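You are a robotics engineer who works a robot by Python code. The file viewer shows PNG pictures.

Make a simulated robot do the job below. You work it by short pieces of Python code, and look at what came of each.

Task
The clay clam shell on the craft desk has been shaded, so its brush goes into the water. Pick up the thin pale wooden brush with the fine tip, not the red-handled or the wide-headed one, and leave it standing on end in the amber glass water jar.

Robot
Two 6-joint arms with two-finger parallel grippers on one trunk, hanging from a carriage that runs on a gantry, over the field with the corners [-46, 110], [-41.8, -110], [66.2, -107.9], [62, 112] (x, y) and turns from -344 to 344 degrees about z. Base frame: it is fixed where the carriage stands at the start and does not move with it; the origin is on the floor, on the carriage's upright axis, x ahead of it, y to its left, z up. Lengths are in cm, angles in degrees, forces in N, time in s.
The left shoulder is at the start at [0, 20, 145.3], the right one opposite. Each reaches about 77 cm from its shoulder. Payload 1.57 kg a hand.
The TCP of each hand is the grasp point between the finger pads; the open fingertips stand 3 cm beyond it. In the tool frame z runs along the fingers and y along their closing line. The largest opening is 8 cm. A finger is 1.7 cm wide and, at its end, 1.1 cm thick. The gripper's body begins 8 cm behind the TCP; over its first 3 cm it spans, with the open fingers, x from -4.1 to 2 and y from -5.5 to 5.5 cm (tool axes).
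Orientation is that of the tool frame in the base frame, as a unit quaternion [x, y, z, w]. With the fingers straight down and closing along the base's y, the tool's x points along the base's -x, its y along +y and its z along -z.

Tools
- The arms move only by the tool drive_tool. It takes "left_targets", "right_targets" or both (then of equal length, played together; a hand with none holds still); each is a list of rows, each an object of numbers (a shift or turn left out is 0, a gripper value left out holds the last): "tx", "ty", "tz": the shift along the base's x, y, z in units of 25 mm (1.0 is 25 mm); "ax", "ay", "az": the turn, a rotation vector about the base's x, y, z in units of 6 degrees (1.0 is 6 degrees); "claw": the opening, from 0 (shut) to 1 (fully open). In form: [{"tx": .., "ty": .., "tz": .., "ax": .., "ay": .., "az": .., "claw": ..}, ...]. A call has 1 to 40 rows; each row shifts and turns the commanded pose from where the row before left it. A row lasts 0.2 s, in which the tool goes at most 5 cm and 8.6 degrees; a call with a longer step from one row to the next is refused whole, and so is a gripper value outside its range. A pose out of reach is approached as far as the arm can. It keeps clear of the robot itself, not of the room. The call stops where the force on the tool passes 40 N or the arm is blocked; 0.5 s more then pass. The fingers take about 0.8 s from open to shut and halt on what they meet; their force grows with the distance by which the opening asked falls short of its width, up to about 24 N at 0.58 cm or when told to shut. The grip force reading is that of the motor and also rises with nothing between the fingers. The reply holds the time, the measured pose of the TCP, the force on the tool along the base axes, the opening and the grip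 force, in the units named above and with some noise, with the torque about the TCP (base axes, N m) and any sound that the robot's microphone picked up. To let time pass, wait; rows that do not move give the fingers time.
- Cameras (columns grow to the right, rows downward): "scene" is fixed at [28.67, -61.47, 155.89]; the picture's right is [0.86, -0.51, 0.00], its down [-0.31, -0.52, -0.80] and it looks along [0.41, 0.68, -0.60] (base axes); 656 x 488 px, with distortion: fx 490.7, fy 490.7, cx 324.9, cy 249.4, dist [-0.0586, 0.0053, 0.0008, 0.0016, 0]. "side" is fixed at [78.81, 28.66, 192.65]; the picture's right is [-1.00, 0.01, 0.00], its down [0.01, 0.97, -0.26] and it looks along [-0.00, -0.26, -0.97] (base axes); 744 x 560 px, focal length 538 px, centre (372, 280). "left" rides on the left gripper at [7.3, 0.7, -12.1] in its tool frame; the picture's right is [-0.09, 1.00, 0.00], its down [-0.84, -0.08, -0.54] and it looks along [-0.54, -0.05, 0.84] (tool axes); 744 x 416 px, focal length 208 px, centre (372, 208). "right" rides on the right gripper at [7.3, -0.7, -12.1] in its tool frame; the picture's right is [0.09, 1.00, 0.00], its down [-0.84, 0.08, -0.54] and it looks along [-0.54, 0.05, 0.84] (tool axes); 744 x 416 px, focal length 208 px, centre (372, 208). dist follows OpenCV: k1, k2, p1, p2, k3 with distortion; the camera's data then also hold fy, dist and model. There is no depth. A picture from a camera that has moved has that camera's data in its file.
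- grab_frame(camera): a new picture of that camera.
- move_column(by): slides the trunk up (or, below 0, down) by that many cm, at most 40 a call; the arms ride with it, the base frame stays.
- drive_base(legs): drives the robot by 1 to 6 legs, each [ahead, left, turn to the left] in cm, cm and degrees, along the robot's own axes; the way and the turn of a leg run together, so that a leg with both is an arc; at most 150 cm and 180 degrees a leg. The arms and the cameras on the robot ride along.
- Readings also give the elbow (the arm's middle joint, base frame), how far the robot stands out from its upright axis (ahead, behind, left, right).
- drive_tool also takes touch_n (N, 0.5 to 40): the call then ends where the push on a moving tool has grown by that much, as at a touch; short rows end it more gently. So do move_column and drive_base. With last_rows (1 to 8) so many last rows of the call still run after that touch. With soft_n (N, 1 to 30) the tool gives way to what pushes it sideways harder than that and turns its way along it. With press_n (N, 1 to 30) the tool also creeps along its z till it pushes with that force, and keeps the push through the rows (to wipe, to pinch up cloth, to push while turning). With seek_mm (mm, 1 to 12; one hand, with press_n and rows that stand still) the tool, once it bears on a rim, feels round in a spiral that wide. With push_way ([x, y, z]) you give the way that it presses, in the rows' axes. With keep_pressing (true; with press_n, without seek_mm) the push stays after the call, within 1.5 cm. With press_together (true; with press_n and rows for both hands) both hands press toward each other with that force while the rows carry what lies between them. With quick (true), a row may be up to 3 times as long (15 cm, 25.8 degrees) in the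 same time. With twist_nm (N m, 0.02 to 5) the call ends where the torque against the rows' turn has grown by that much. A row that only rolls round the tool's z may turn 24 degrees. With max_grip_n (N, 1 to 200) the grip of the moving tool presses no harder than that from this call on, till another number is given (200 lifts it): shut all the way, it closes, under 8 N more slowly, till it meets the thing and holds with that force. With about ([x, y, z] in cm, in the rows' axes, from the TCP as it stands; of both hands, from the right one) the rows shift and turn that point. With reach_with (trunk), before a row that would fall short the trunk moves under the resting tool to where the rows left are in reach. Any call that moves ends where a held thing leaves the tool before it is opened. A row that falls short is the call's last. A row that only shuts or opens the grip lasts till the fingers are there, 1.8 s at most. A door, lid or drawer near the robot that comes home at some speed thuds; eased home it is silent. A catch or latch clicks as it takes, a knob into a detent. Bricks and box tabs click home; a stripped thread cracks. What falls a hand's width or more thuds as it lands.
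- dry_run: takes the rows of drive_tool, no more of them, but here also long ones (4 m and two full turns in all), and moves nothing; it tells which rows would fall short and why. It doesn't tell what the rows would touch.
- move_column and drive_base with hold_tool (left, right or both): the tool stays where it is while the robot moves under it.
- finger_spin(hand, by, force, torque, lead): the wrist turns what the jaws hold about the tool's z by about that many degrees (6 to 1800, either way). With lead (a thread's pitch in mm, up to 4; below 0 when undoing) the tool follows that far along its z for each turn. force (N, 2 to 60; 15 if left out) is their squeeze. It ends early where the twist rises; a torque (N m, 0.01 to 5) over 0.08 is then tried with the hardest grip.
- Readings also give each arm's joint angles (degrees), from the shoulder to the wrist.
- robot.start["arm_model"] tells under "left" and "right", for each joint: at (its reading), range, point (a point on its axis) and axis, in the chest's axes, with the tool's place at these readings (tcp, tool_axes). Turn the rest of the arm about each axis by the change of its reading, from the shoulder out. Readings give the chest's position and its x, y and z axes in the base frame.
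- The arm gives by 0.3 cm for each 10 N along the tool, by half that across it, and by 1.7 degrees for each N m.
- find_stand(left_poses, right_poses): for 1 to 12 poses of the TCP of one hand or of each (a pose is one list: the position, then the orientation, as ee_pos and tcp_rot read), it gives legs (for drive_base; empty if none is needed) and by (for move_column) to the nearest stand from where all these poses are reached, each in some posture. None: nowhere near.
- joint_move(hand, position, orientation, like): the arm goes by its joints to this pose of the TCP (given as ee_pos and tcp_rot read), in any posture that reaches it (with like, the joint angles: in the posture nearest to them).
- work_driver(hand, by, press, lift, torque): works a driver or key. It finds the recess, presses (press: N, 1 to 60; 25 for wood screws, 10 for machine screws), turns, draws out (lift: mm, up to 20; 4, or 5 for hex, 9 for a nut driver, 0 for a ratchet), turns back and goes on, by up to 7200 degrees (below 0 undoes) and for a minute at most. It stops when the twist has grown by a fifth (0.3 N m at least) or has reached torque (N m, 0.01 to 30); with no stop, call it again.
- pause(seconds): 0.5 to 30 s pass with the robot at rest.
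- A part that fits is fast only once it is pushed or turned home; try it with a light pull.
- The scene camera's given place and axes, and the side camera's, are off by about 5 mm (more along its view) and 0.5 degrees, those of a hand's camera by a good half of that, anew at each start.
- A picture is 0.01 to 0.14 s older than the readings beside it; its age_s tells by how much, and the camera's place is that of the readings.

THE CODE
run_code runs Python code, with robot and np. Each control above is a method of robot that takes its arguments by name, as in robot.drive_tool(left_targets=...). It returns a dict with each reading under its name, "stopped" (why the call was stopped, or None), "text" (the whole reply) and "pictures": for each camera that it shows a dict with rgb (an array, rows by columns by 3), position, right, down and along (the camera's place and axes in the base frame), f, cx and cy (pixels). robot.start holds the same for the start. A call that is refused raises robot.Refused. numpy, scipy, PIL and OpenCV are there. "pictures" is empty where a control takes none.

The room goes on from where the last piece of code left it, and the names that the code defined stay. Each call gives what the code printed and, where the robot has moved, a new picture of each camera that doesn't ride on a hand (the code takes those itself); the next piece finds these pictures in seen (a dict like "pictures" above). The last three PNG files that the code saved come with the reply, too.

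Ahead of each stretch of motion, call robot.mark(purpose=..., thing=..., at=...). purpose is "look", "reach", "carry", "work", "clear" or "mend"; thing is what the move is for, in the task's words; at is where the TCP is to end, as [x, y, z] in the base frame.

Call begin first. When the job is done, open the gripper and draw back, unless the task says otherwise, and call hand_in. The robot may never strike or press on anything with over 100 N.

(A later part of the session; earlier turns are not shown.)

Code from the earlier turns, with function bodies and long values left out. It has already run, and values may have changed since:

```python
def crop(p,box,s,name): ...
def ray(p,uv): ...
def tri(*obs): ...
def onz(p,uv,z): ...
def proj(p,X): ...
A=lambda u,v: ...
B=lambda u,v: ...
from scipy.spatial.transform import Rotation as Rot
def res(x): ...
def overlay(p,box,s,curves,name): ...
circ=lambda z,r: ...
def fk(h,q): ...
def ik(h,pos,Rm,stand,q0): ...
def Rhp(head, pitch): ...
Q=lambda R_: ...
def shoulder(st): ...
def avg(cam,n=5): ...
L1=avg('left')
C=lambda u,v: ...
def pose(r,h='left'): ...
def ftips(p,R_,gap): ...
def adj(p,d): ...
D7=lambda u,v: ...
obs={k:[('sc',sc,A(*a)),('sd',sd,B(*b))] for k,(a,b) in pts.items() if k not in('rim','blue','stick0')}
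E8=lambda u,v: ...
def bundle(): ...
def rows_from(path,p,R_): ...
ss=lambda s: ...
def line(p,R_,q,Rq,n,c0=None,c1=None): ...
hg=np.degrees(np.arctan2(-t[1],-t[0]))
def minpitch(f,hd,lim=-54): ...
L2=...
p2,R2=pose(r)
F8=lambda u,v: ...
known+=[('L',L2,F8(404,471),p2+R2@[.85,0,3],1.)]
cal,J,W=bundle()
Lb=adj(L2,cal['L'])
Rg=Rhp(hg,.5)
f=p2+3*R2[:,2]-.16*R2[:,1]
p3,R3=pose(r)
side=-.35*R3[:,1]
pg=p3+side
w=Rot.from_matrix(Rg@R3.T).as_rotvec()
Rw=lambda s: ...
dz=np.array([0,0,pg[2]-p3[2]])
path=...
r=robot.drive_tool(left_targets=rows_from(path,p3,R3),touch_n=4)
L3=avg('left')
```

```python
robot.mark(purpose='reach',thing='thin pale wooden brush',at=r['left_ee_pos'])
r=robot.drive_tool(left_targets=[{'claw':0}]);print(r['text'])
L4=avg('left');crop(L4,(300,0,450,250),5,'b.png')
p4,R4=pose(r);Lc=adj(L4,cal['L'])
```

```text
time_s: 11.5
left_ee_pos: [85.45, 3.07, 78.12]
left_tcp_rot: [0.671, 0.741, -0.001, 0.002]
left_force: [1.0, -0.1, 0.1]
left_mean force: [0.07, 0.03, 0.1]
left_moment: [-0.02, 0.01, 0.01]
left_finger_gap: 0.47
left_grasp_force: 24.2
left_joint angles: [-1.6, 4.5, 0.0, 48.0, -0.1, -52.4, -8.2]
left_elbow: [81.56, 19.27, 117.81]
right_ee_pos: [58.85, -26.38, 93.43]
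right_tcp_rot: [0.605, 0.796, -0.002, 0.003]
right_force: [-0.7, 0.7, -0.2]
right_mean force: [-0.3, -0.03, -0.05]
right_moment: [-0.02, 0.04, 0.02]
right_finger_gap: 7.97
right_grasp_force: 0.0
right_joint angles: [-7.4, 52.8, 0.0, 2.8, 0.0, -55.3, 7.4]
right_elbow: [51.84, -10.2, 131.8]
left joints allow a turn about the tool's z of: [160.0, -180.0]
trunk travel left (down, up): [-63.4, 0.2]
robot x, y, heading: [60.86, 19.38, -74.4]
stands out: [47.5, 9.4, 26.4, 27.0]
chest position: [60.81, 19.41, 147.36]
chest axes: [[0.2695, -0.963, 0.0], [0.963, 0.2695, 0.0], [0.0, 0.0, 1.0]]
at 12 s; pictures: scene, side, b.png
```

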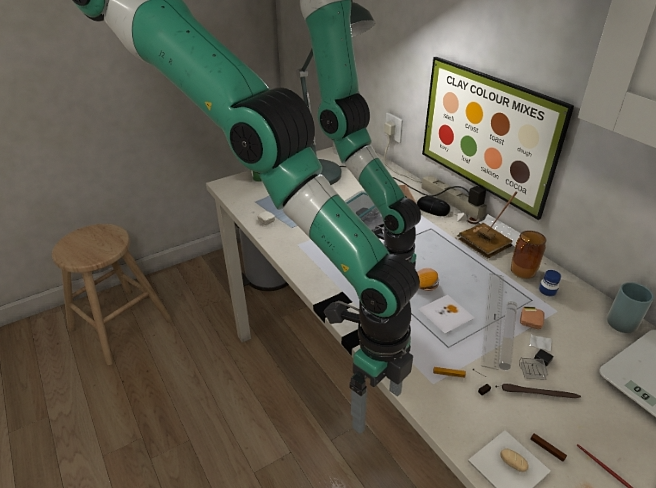

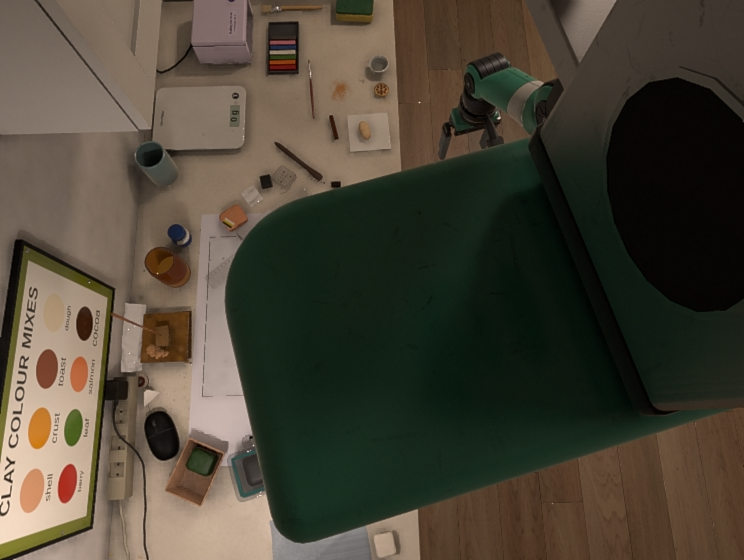

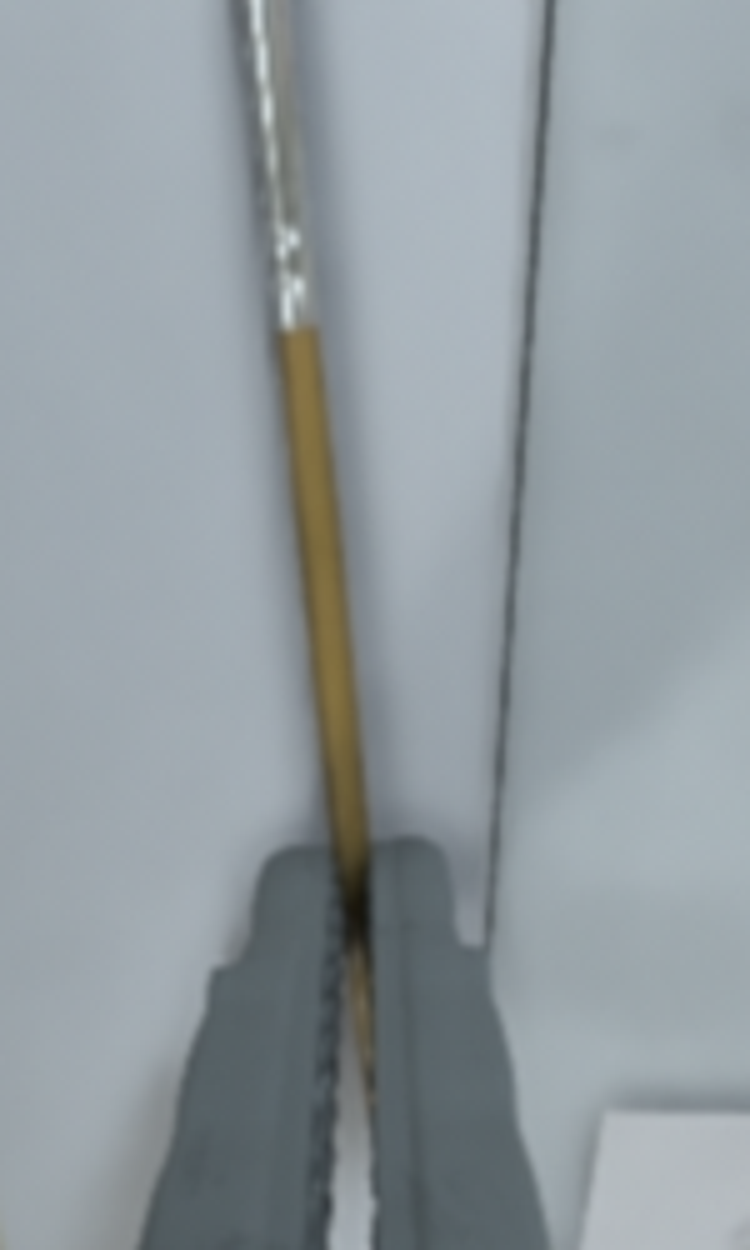

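```python
G5=lambda u,v:(300+u/5-.5,v/5-.5)
fe=R4.T@(onz(Lc,G5(299,329),75.37)-p4);mid=R4.T@(onz(Lc,G5(348,800),75.37)-p4);print(fe,mid)
bd=(fe-mid)/np.linalg.norm(fe-mid);tipT=fe+5.45*bd;endT=tipT-18.87*bd;print(tipT,endT)
st=(60.85,19.38,-74.37,147.55)
HF,PF=-50,80
RH=Rhp(HF,PF);bw=RH@bd
tipH=np.r_[J[:2]+bw[:2]/abs(bw[2])*5.0,J[2]+1.6];pH=tipH-RH@tipT;print(tipH,pH)
n=22;path=[]
c1=p4+[0,0,12];c2=pH+[-20,4,1.5]
for i in range(1,n+1):
    s=ss(i/n);q=(1-s)**3*p4+3*s*(1-s)**2*c1+3*s*s*(1-s)*c2+s**3*pH
    pit=.3+(PF-.3)*np.interp(s,[0,.02,.1,.3,.6,1],[0,.03,.135,.32,.6,1]);hd=hg-.4+(HF-hg+.4)*ss(s)**1.2
    path.append((q,Rhp(hd,pit),None))
q0=r['left_joint angles']
for q,Rq,c in path:
    q0,e=ik('left',q,Rq,st,q0);print(q.round(1),'tip',(q+Rq@tipT).round(1),q0,e)
rows=rows_from(path,p4,R4)
print(max(np.linalg.norm([x['ax'],x['ay'],x['az']])*6 for x in rows),max(np.linalg.norm([x['tx'],x['ty'],x['tz']])*2.5 for x in rows))
print(robot.dry_run(left_targets=rows)['text'])
```

```text
[7.24076819 0.06202895 2.71890207] [1.4805626  0.08238359 2.74374695]
[12.69068347  0.04277076  2.69539553] [-6.1790232   0.10945002  2.77678423]
[121.63855368  -3.48829857  87.36803956] [121.3160642   -3.17051007 100.33397355]
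[85.5  3.1 78.3] tip [84.2 15.7 75.4] [ -1.6   3.2   0.   50.3   0.2 -52.5  -8.5] 0.0
[85.5  3.1 79. ] tip [84.3 15.5 75.6] [ -1.2   0.3   0.   55.9   0.6 -53.2  -9.1] 0.0
[85.6  3.1 79.9] tip [84.4 15.3 76. ] [ -0.5  -3.4   0.   63.    1.2 -53.7 -10. ] 0.0
[85.8  3.  81.2] tip [84.6 15.  76.4] [  0.9  -7.6   0.   70.5   2.2 -53.4 -11.6] 0.0
[86.2  3.  82.8] tip [84.9 14.6 77.3] [  2.9 -11.3   0.   77.6   3.4 -53.3 -13.7] 0.0
[87.   2.8 84.6] tip [85.5 14.1 78.3] [  5.8 -14.6   0.   84.2   5.1 -53.1 -16.3] 0.0
[88.   2.7 86.5] tip [86.3 13.4 79.4] [  9.8 -17.6   0.   90.2   7.4 -52.3 -19.8] 0.0
[89.4  2.5 88.5] tip [87.5 12.5 80.6] [ 14.9 -20.    0.   95.3  10.6 -51.3 -24.2] 0.0
[91.2  2.2 90.5] tip [89.  11.5 81.7] [ 20.7 -21.7   0.   99.3  14.7 -49.9 -29.2] 0.0
[93.4  1.9 92.5] tip [90.9 10.2 82.9] [ 26.7 -22.4   0.  102.1  19.4 -48.3 -34.2] 0.0
[95.9  1.4 94.3] tip [93.1  8.8 84. ] [ 32.4 -22.3   0.  103.5  24.4 -46.5 -38.8] 0.0
[98.7  1.  95.9] tip [95.8  7.3 85. ] [ 37.1 -21.2   0.  103.5  29.3 -44.1 -42.6] 0.0
[101.6   0.5  97.3] tip [98.9  5.7 85.8] [ 40.9 -19.3   0.  101.9  34.6 -40.8 -46.5] 0.0
[ 1.047e+02 -1.000e-01  9.850e+01] tip [102.2   4.1  86.4] [ 43.7 -16.6   0.   98.7  40.8 -36.7 -51.3] 0.0
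[107.8  -0.6  99.3] tip [105.7   2.6  86.9] [ 45.8 -13.2   0.   94.   48.4 -32.4 -57.7] 0.0
[110.8  -1.2  99.9] tip [109.2   1.1  87.2] [ 47.5  -9.2   0.   87.9  58.6 -28.6 -67. ] 0.0
[113.7  -1.7 100.3] tip [112.5  -0.2  87.4] [ 48.8  -4.7   0.   80.7  72.  -26.  -79.9] 0.0
[116.2  -2.2 100.4] tip [115.5  -1.3  87.5] [ 50.   -0.    0.   72.5  87.3 -25.3 -95.3] 0.0
[118.3  -2.6 100.5] tip [118.   -2.2  87.5] [  50.9    4.7    0.    63.8  101.8  -26.6 -110.1] 0.0
[119.9  -2.9 100.4] tip [120.   -2.9  87.4] [  51.7    9.1    0.    55.4  112.8  -29.2 -121.8] 0.0
[121.   -3.1 100.4] tip [121.2  -3.3  87.4] [  52.1   12.5    0.    48.7  119.6  -31.8 -129.2] 0.0
[121.3  -3.2 100.3] tip [121.6  -3.5  87.4] [  52.3   13.8    0.    46.   121.9  -32.9 -131.8] 0.0
6.303245852453129 3.3364059689971755
every row is in reach
at 12 s; pictures: scene, side
```

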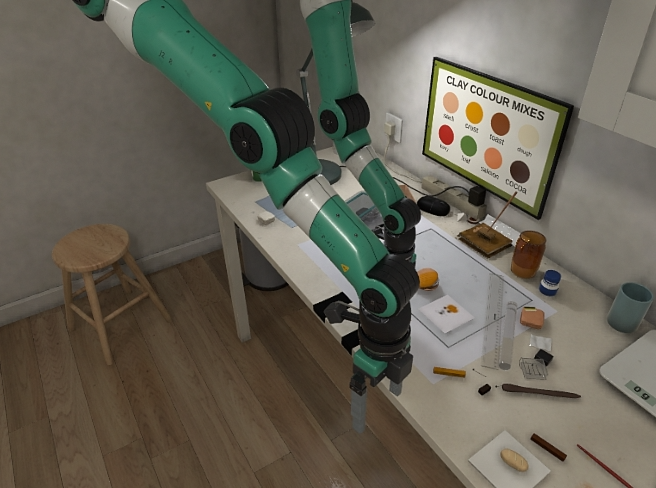

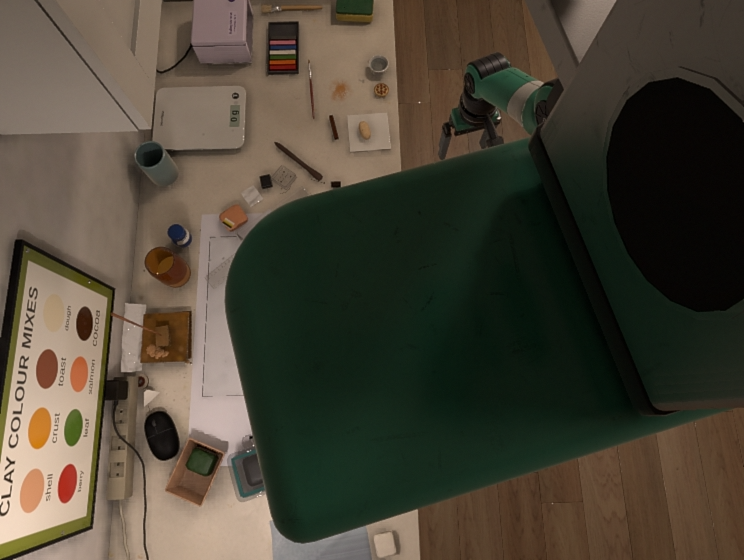

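```python
robot.mark(purpose='carry',thing='thin pale wooden brush to the amber glass water jar',at=[float(v) for v in pH-[0,0,11.5]])
r=robot.drive_tool(left_targets=rows);print(r['text'])
p5,R5=pose(r);print('tip',p5+R5@tipT)
L5=avg('left');crop(L5,(300,0,450,250),5,'c.png')
S5=adj(avg('scene'),cal['sc']);T5=adj(avg('side'),cal['sd'])
jar=J.copy();marks=[[p5+R5@tipT,p5+R5@endT,p5+R5@fe],circ(J[2],J[3])]
overlay(S5,(480,150,590,290),7,marks,'a.png');overlay(T5,(70,195,210,305),8,marks,'b.png')
```

```text
time_s: 16.7
left_ee_pos: [121.3, -3.24, 100.3]
left_tcp_rot: [0.323, 0.695, -0.272, 0.582]
left_force: [0.4, 0.8, -0.9]
left_moment: [-0.04, -0.02, -0.04]
left_finger_gap: 0.47
left_grasp_force: 24.1
left_joint angles: [52.3, 13.7, 0.0, 46.2, 121.9, -32.8, -131.7]
left_elbow: [89.66, 21.03, 118.97]
right_ee_pos: [58.85, -26.38, 93.43]
right_tcp_rot: [0.605, 0.796, -0.002, 0.003]
right_force: [1.0, 0.0, -0.1]
right_moment: [0.0, -0.03, 0.05]
right_finger_gap: 7.97
right_grasp_force: 0.0
right_joint angles: [-7.4, 52.8, 0.0, 2.8, 0.0, -55.3, 7.4]
right_elbow: [51.84, -10.2, 131.8]
left joints allow a turn about the tool's z of: [40.0, -300.0]
trunk travel left (down, up): [-63.4, 0.2]
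robot x, y, heading: [60.86, 19.38, -74.4]
stands out: [47.5, 9.4, 54.7, 27.0]
chest position: [60.81, 19.41, 147.36]
chest axes: [[0.2695, -0.963, 0.0], [0.963, 0.2695, 0.0], [0.0, 0.0, 1.0]]
tip [121.59345437  -3.56516374  87.33355923]
at 17 s; pictures: scene, side, c.png, a.png, b.png
```

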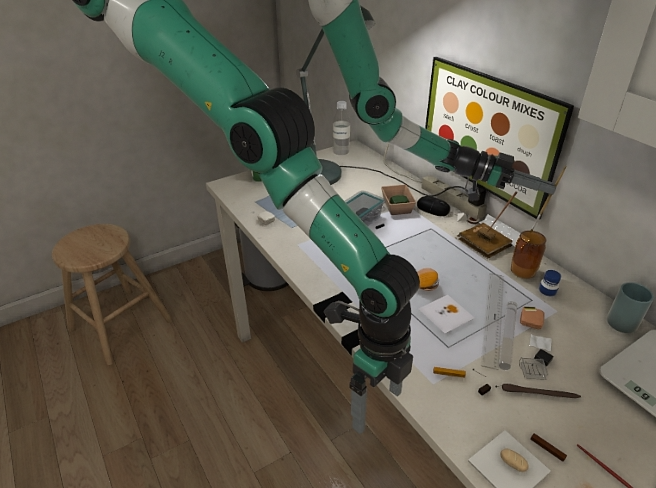

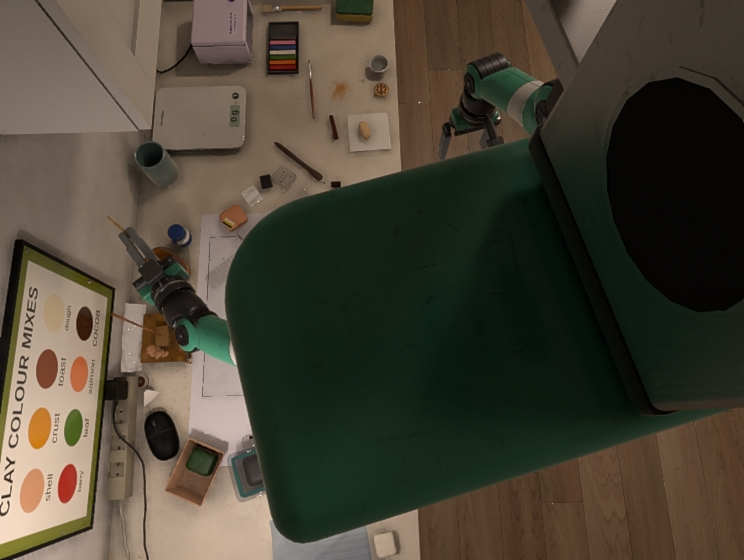

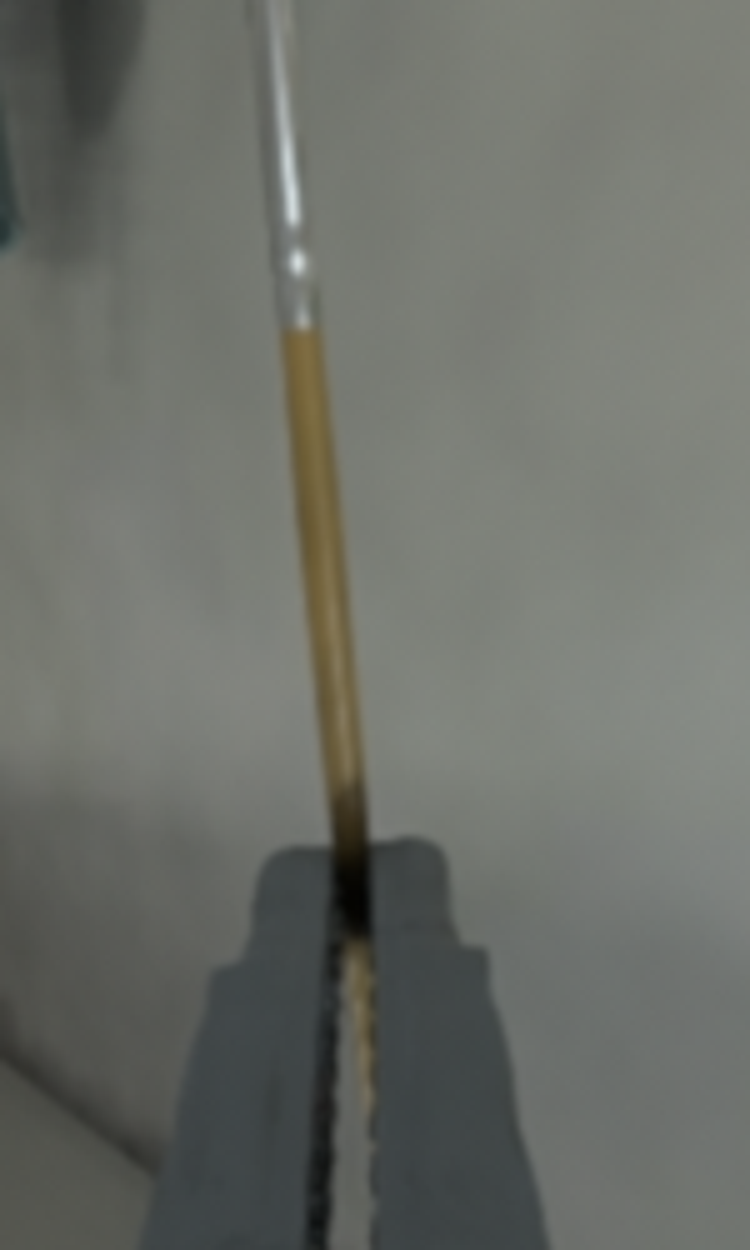

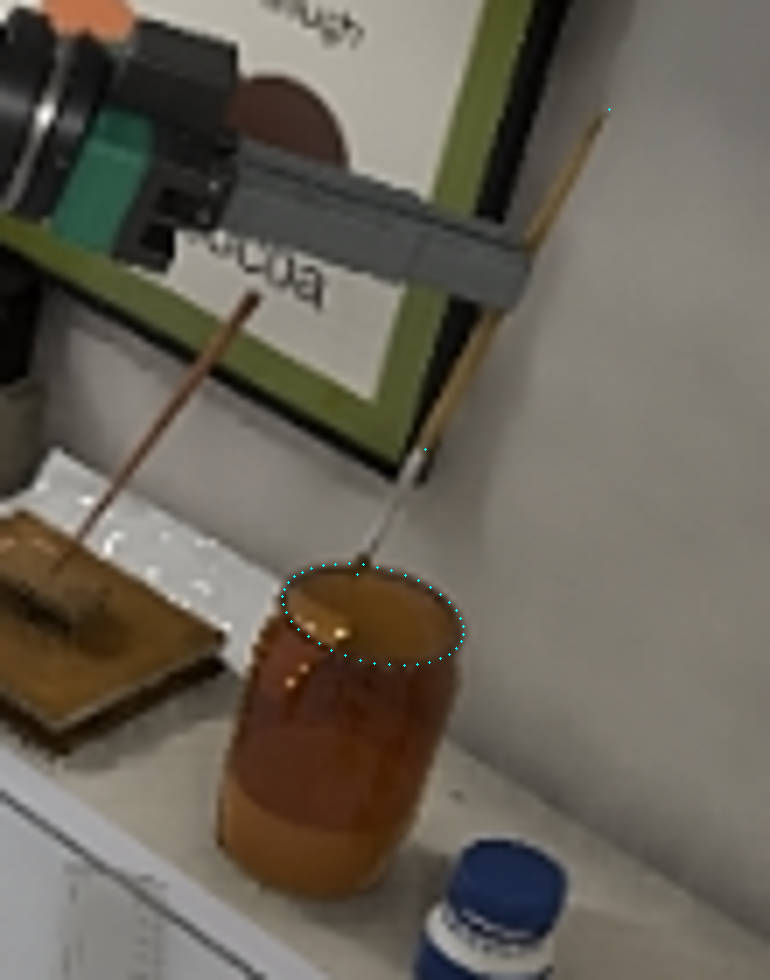

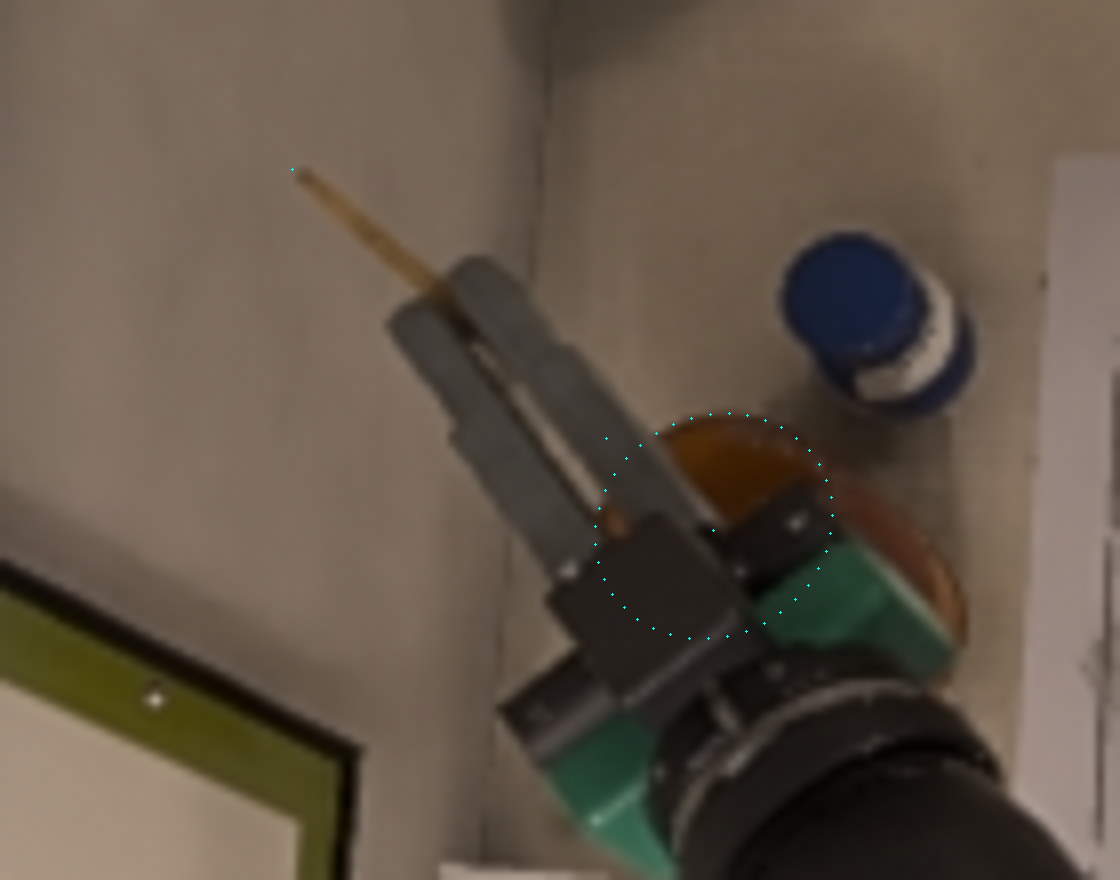

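```python
robot.mark(purpose='carry',thing='thin pale wooden brush into the amber glass water jar',at=[float(v) for v in p5-[0,0,11.5]])
r=robot.move_column(by=-11.5,touch_n=3);print(r['text'])
p6,R6=pose(r);print('tip',p6+R6@tipT)
L6=avg('left');crop(L6,(0,0,744,416),2,'c.png')
S6=adj(avg('scene'),cal['sc']);T6=adj(avg('side'),cal['sd'])
marks=[[p6+R6@tipT,p6+R6@endT,p6+R6@fe],circ(J[2],J[3])]
overlay(S6,(440,170,590,300),7,marks,'a.png');overlay(T6,(90,205,230,365),6,marks,'b.png')
```

```text
time_s: 24.4
left_ee_pos: [121.14, -3.27, 88.79]
left_tcp_rot: [0.323, 0.695, -0.272, 0.582]
left_force: [0.2, -0.6, -0.1]
left_moment: [0.0, -0.05, 0.0]
left_finger_gap: 0.47
left_grasp_force: 24.2
left_joint angles: [52.2, 14.0, 0.0, 45.3, 122.7, -33.0, -132.6]
left_elbow: [89.73, 20.57, 107.85]
right_ee_pos: [58.77, -26.3, 81.88]
right_tcp_rot: [0.605, 0.796, -0.002, 0.003]
right_force: [-0.2, 0.1, 0.1]
right_moment: [-0.01, 0.02, 0.03]
right_finger_gap: 7.97
right_grasp_force: 0.0
right_joint angles: [-7.4, 52.1, 0.0, 4.4, 0.0, -56.1, 7.4]
right_elbow: [51.98, -10.05, 120.43]
trunk travel left (down, up): [-51.9, 11.7]
robot x, y, heading: [60.86, 19.38, -74.4]
stands out: [47.5, 9.4, 54.7, 27.0]
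chest position: [60.84, 19.49, 136.09]
chest axes: [[0.2695, -0.963, 0.0], [0.963, 0.2695, 0.0], [0.0, 0.0, 1.0]]
tip [121.43345437  -3.59516374  75.82355923]
at 24 s; pictures: scene, side, c.png, a.png, b.png
```

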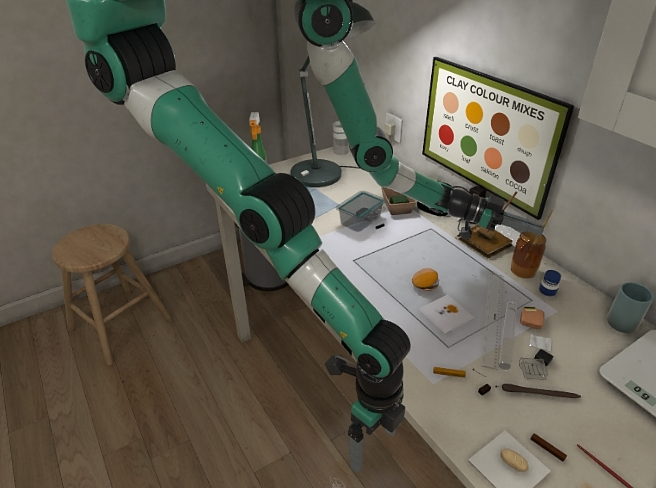

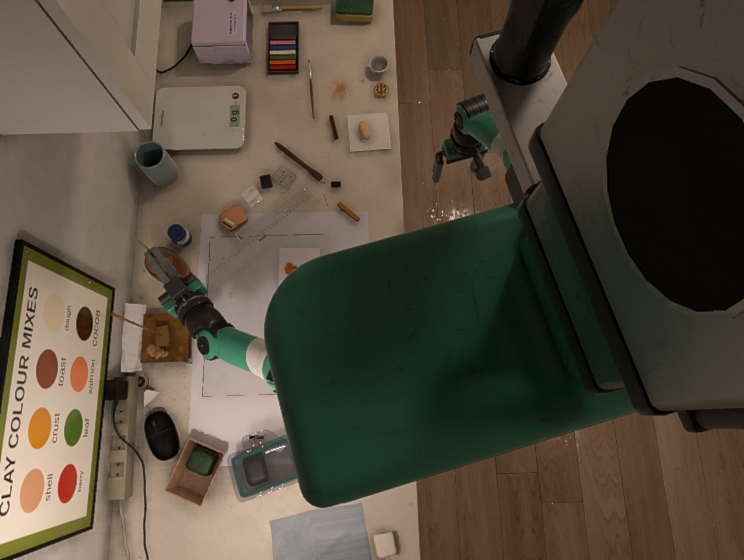

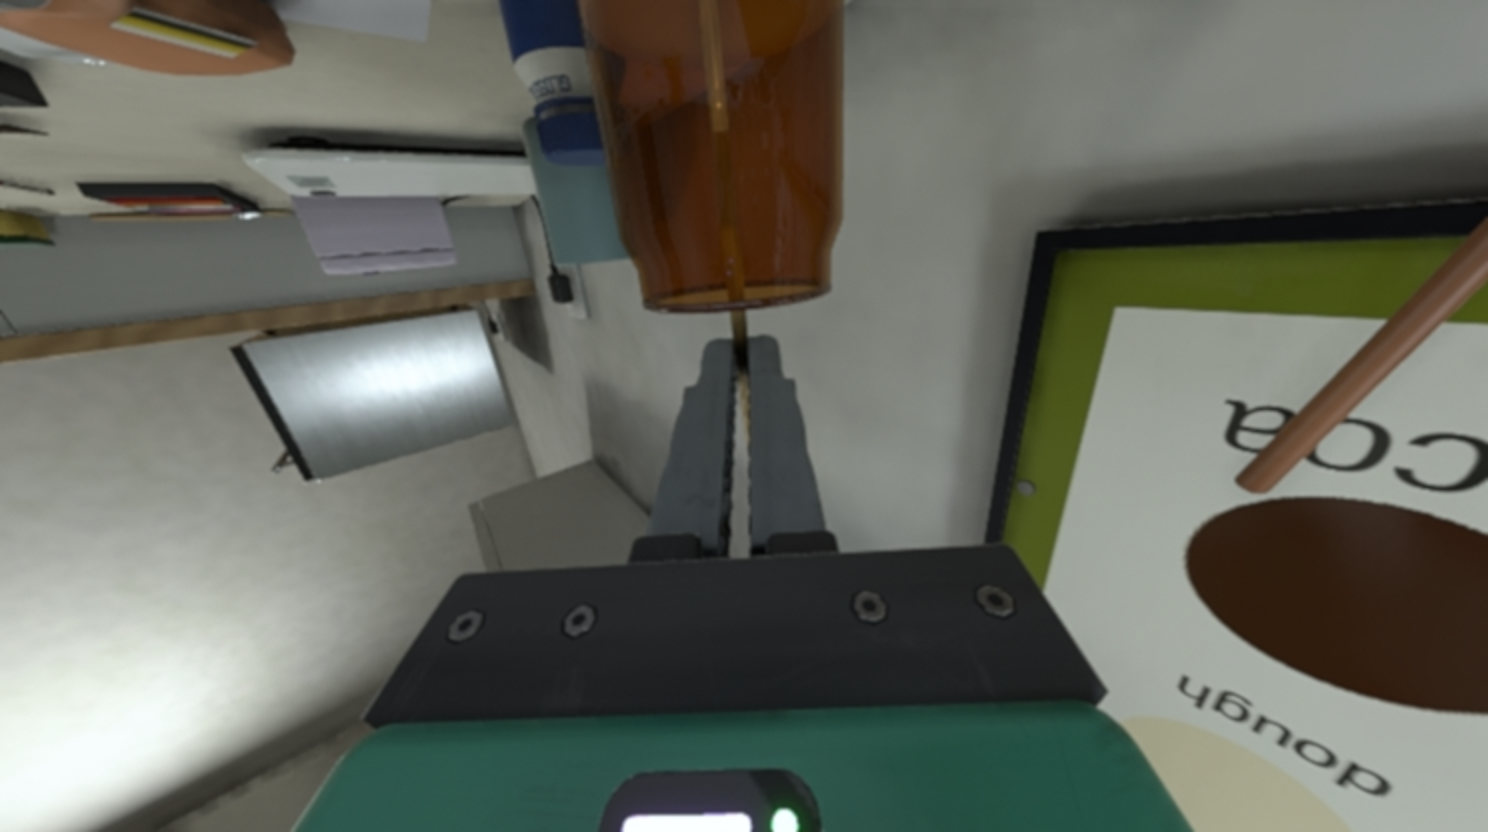

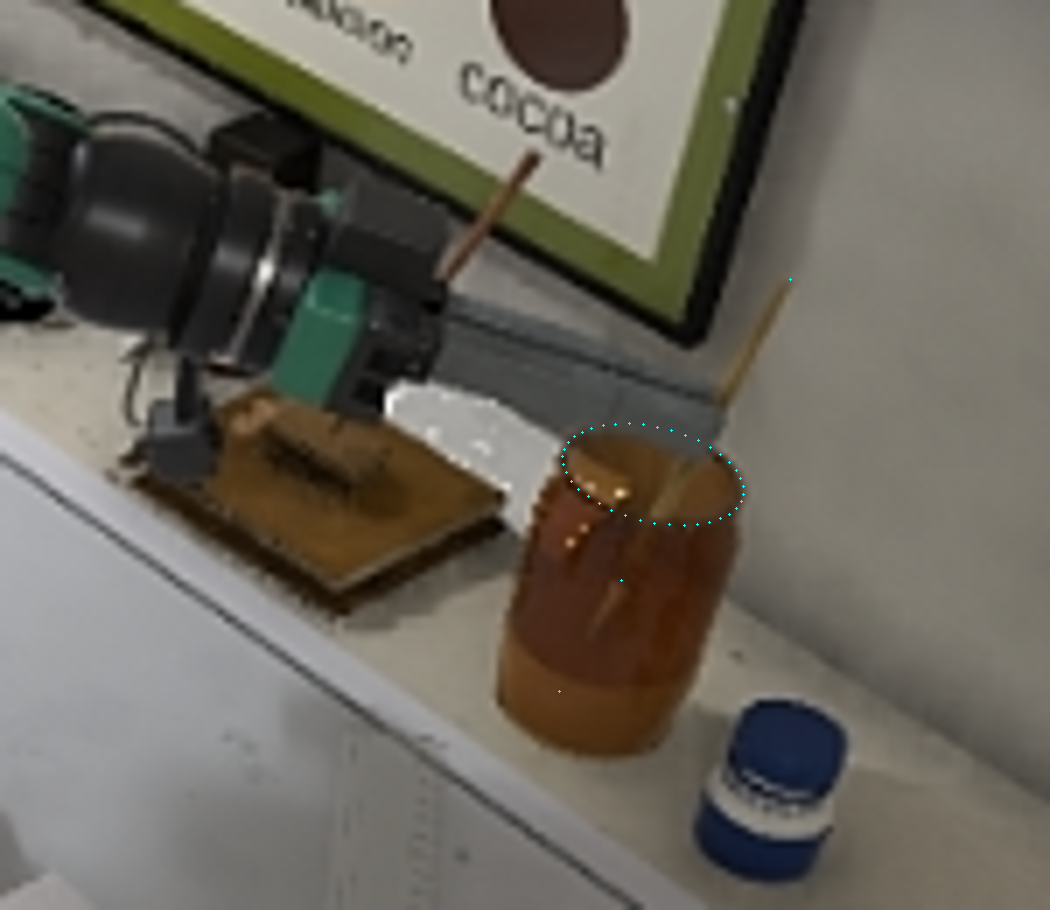

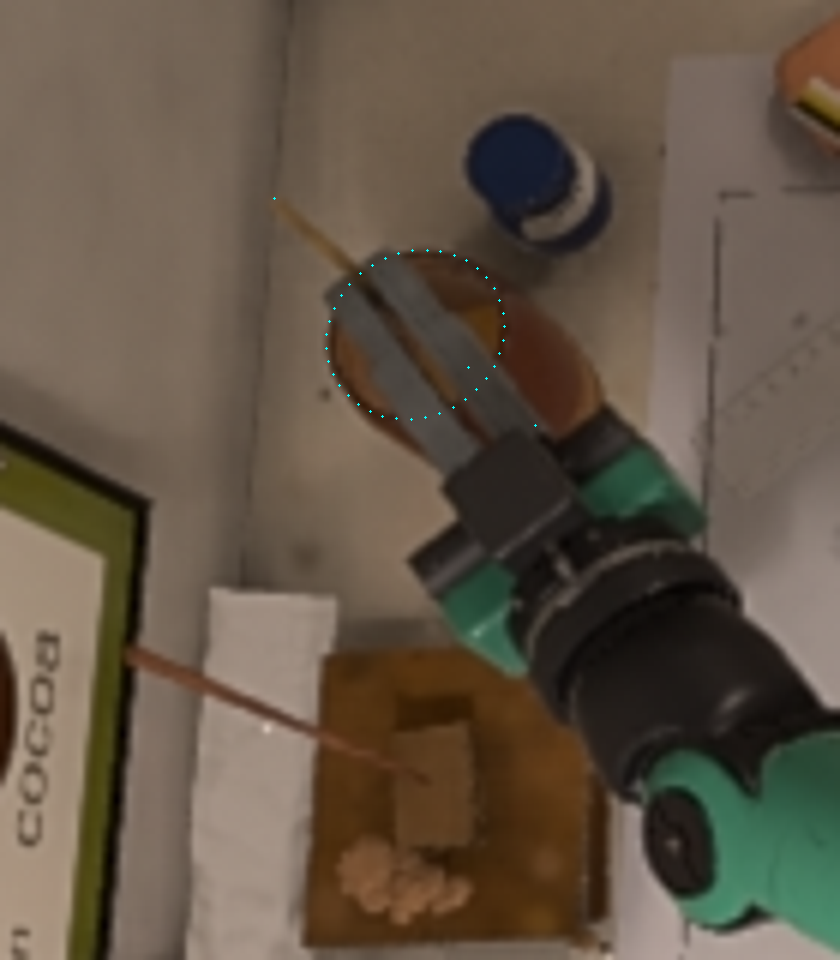

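```python
pe=p6+np.array([-11,8,7.]);c1=p6-6*R6[:,2]+[0,0,.7];n=9
path=[(p6,R6,.15),(p6,R6,.3),(p6,R6,.4),(p6,R6,.45)]
for i in range(1,n+1):
    s=ss(i/n);path.append(((1-s)**2*p6+2*s*(1-s)*c1+s*s*pe,R6,min(1,.45+.075*i)))
q0=r['left_joint angles']
for q,Rq,c in path[4:]:
    q0,e=ik('left',q,Rq,(60.85,19.38,-74.37,136.1),q0);print(q0,e)
rows=rows_from(path,p6,R6);d=robot.dry_run(left_targets=rows)['text'];print(d)
if 'every row' in d:
    robot.mark(purpose='clear',thing='thin pale wooden brush in the amber glass water jar',at=[float(v) for v in pe])
    r=robot.drive_tool(left_targets=rows);print(r['text'])
    L7=avg('left');crop(L7,(0,0,744,416),2,'c.png')
    S7=adj(avg('scene'),cal['sc']);T7=adj(avg('side'),cal['sd'])
    overlay(S7,(440,170,590,300),7,[circ(J[2],J[3])],'a.png');overlay(T7,(90,205,230,365),6,[circ(J[2],J[3])],'b.png')
```

```text
[  52.3   12.4    0.    48.4  120.6  -32.4 -130.1] 0.0
[  53.3    9.2    0.    54.2  115.8  -31.9 -125. ] 0.0
[  54.7    4.8    0.    62.   109.3  -31.8 -118.1] 0.0
[  56.4   -0.3    0.    70.7  102.4  -32.3 -110.7] 0.0
[  58.2   -5.5    0.    79.5   96.   -33.5 -103.7] 0.0
[ 60.  -10.5   0.   87.7  90.8 -35.  -97.9] 0.0
[ 61.7 -14.8   0.   94.4  87.  -36.7 -93.8] 0.0
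[ 62.9 -17.8   0.   99.1  84.9 -38.  -91.3] 0.0
[ 63.4 -19.    0.  100.8  84.1 -38.6 -90.4] 0.0
every row is in reach
time_s: 27.9
left_ee_pos: [110.43, 4.8, 95.71]
left_tcp_rot: [0.323, 0.695, -0.27, 0.583]
left_force: [0.0, -1.0, 0.2]
left_moment: [0.0, 0.01, 0.01]
left_finger_gap: 7.79
left_grasp_force: 0.0
left_joint angles: [64.0, -18.6, 0.0, 100.4, 84.1, -39.0, -90.7]
left_elbow: [73.73, 25.89, 106.35]
right_ee_pos: [58.75, -26.28, 81.86]
right_tcp_rot: [0.605, 0.796, -0.001, 0.002]
right_force: [-0.1, 0.2, 1.0]
right_moment: [0.01, -0.01, -0.02]
right_finger_gap: 7.97
right_grasp_force: 0.1
right_joint angles: [-7.4, 52.0, 0.0, 4.5, 0.0, -56.2, 7.4]
right_elbow: [51.73, -10.24, 119.98]
left joints allow a turn about the tool's z of: [80.0, -260.0]
trunk travel left (down, up): [-51.9, 11.7]
robot x, y, heading: [60.86, 19.38, -74.4]
stands out: [47.5, 9.4, 49.6, 27.0]
chest position: [60.83, 19.49, 136.09]
chest axes: [[0.2695, -0.963, 0.0], [0.963, 0.2695, 0.0], [0.0001, 0.0, 1.0]]
at 28 s; pictures: scene, side, c.png, a.png, b.png
```

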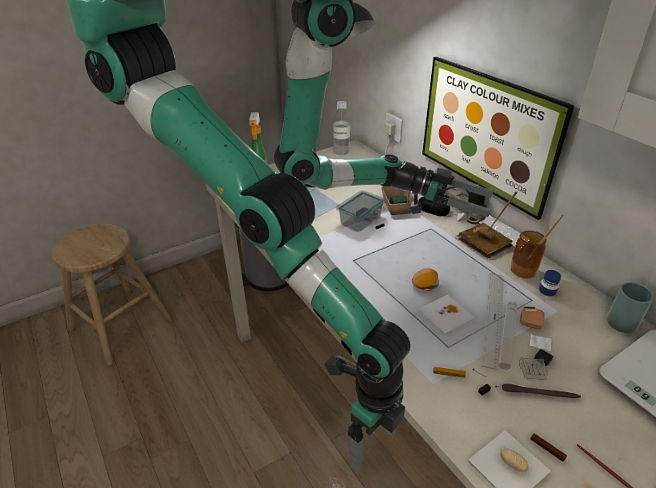

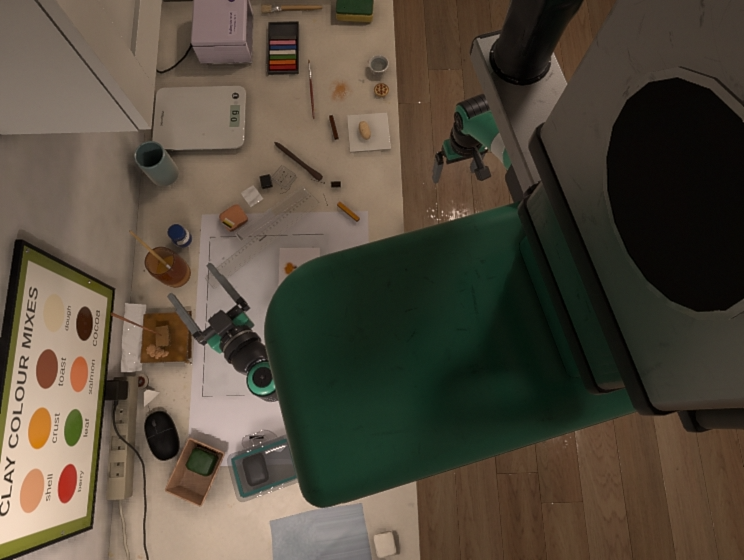

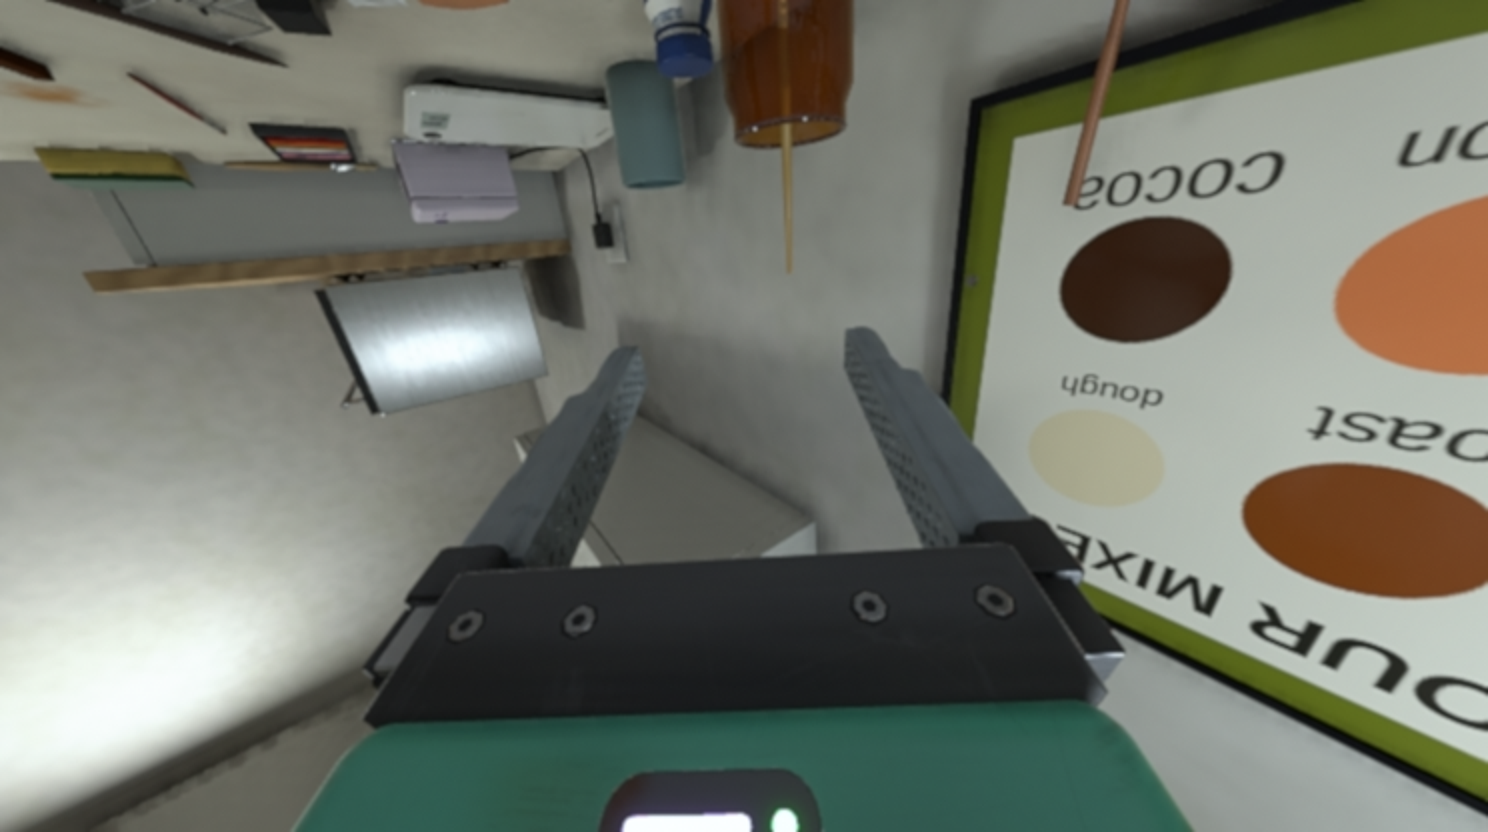

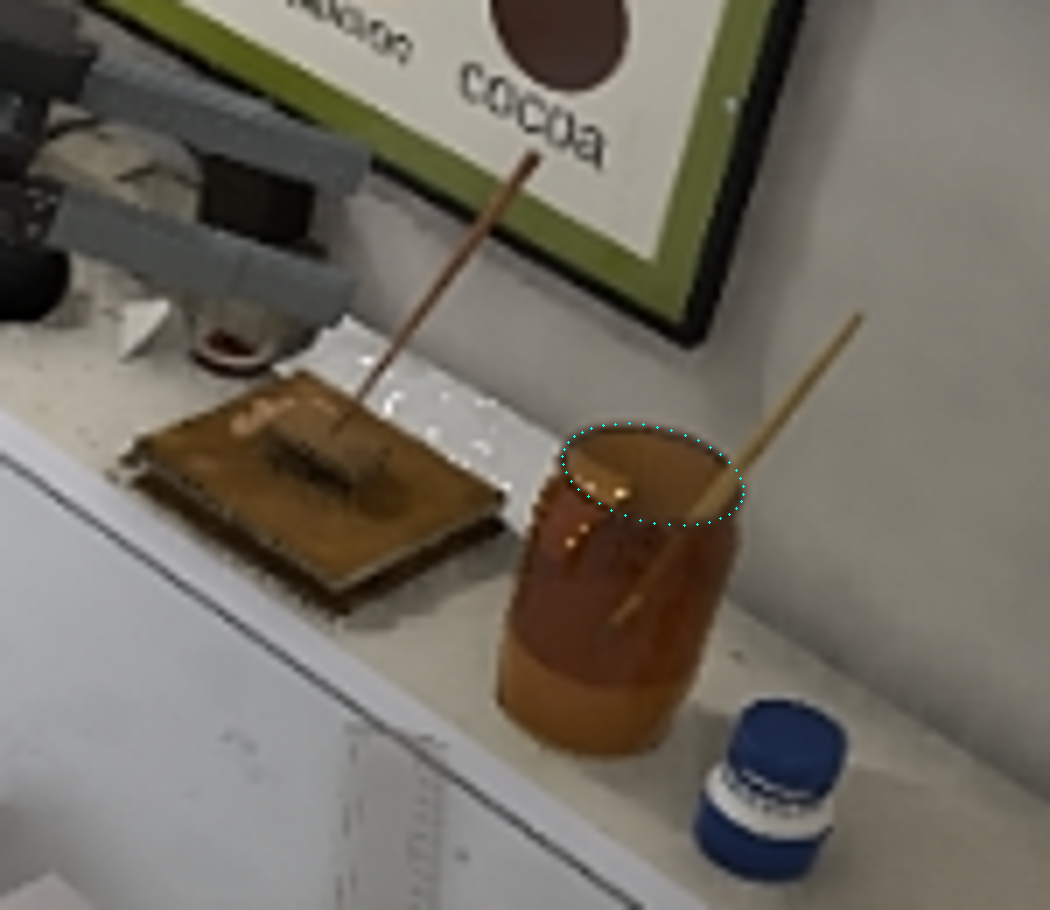

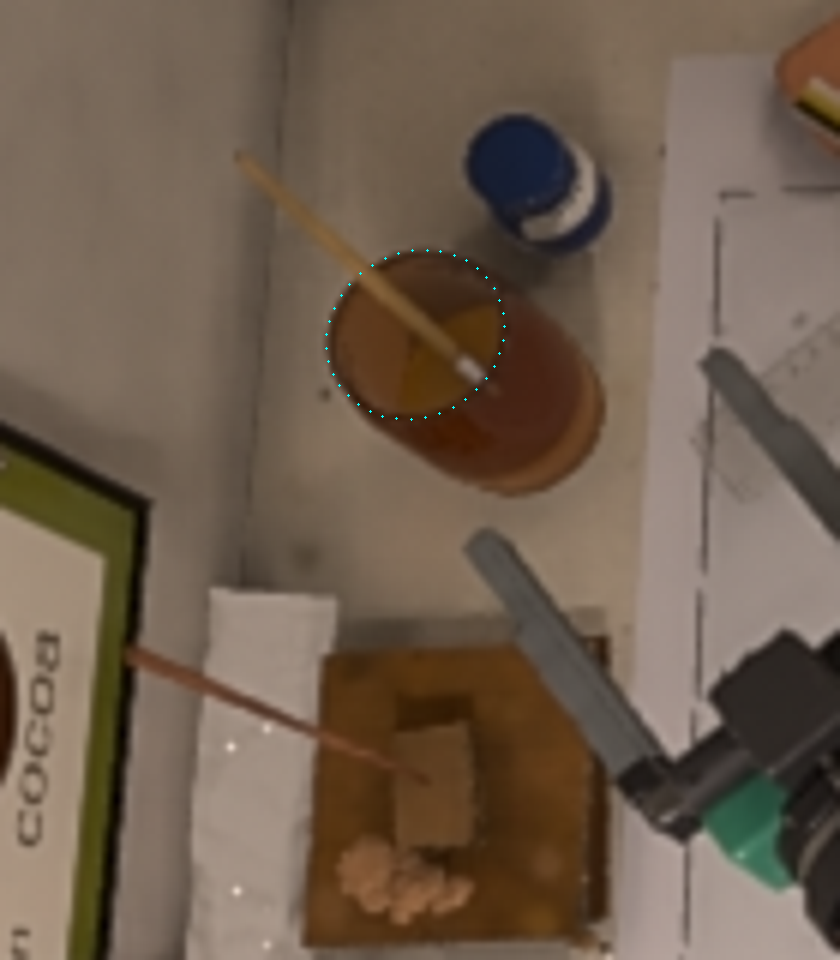

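Request:
hand_in()

```text
Handed in.
```

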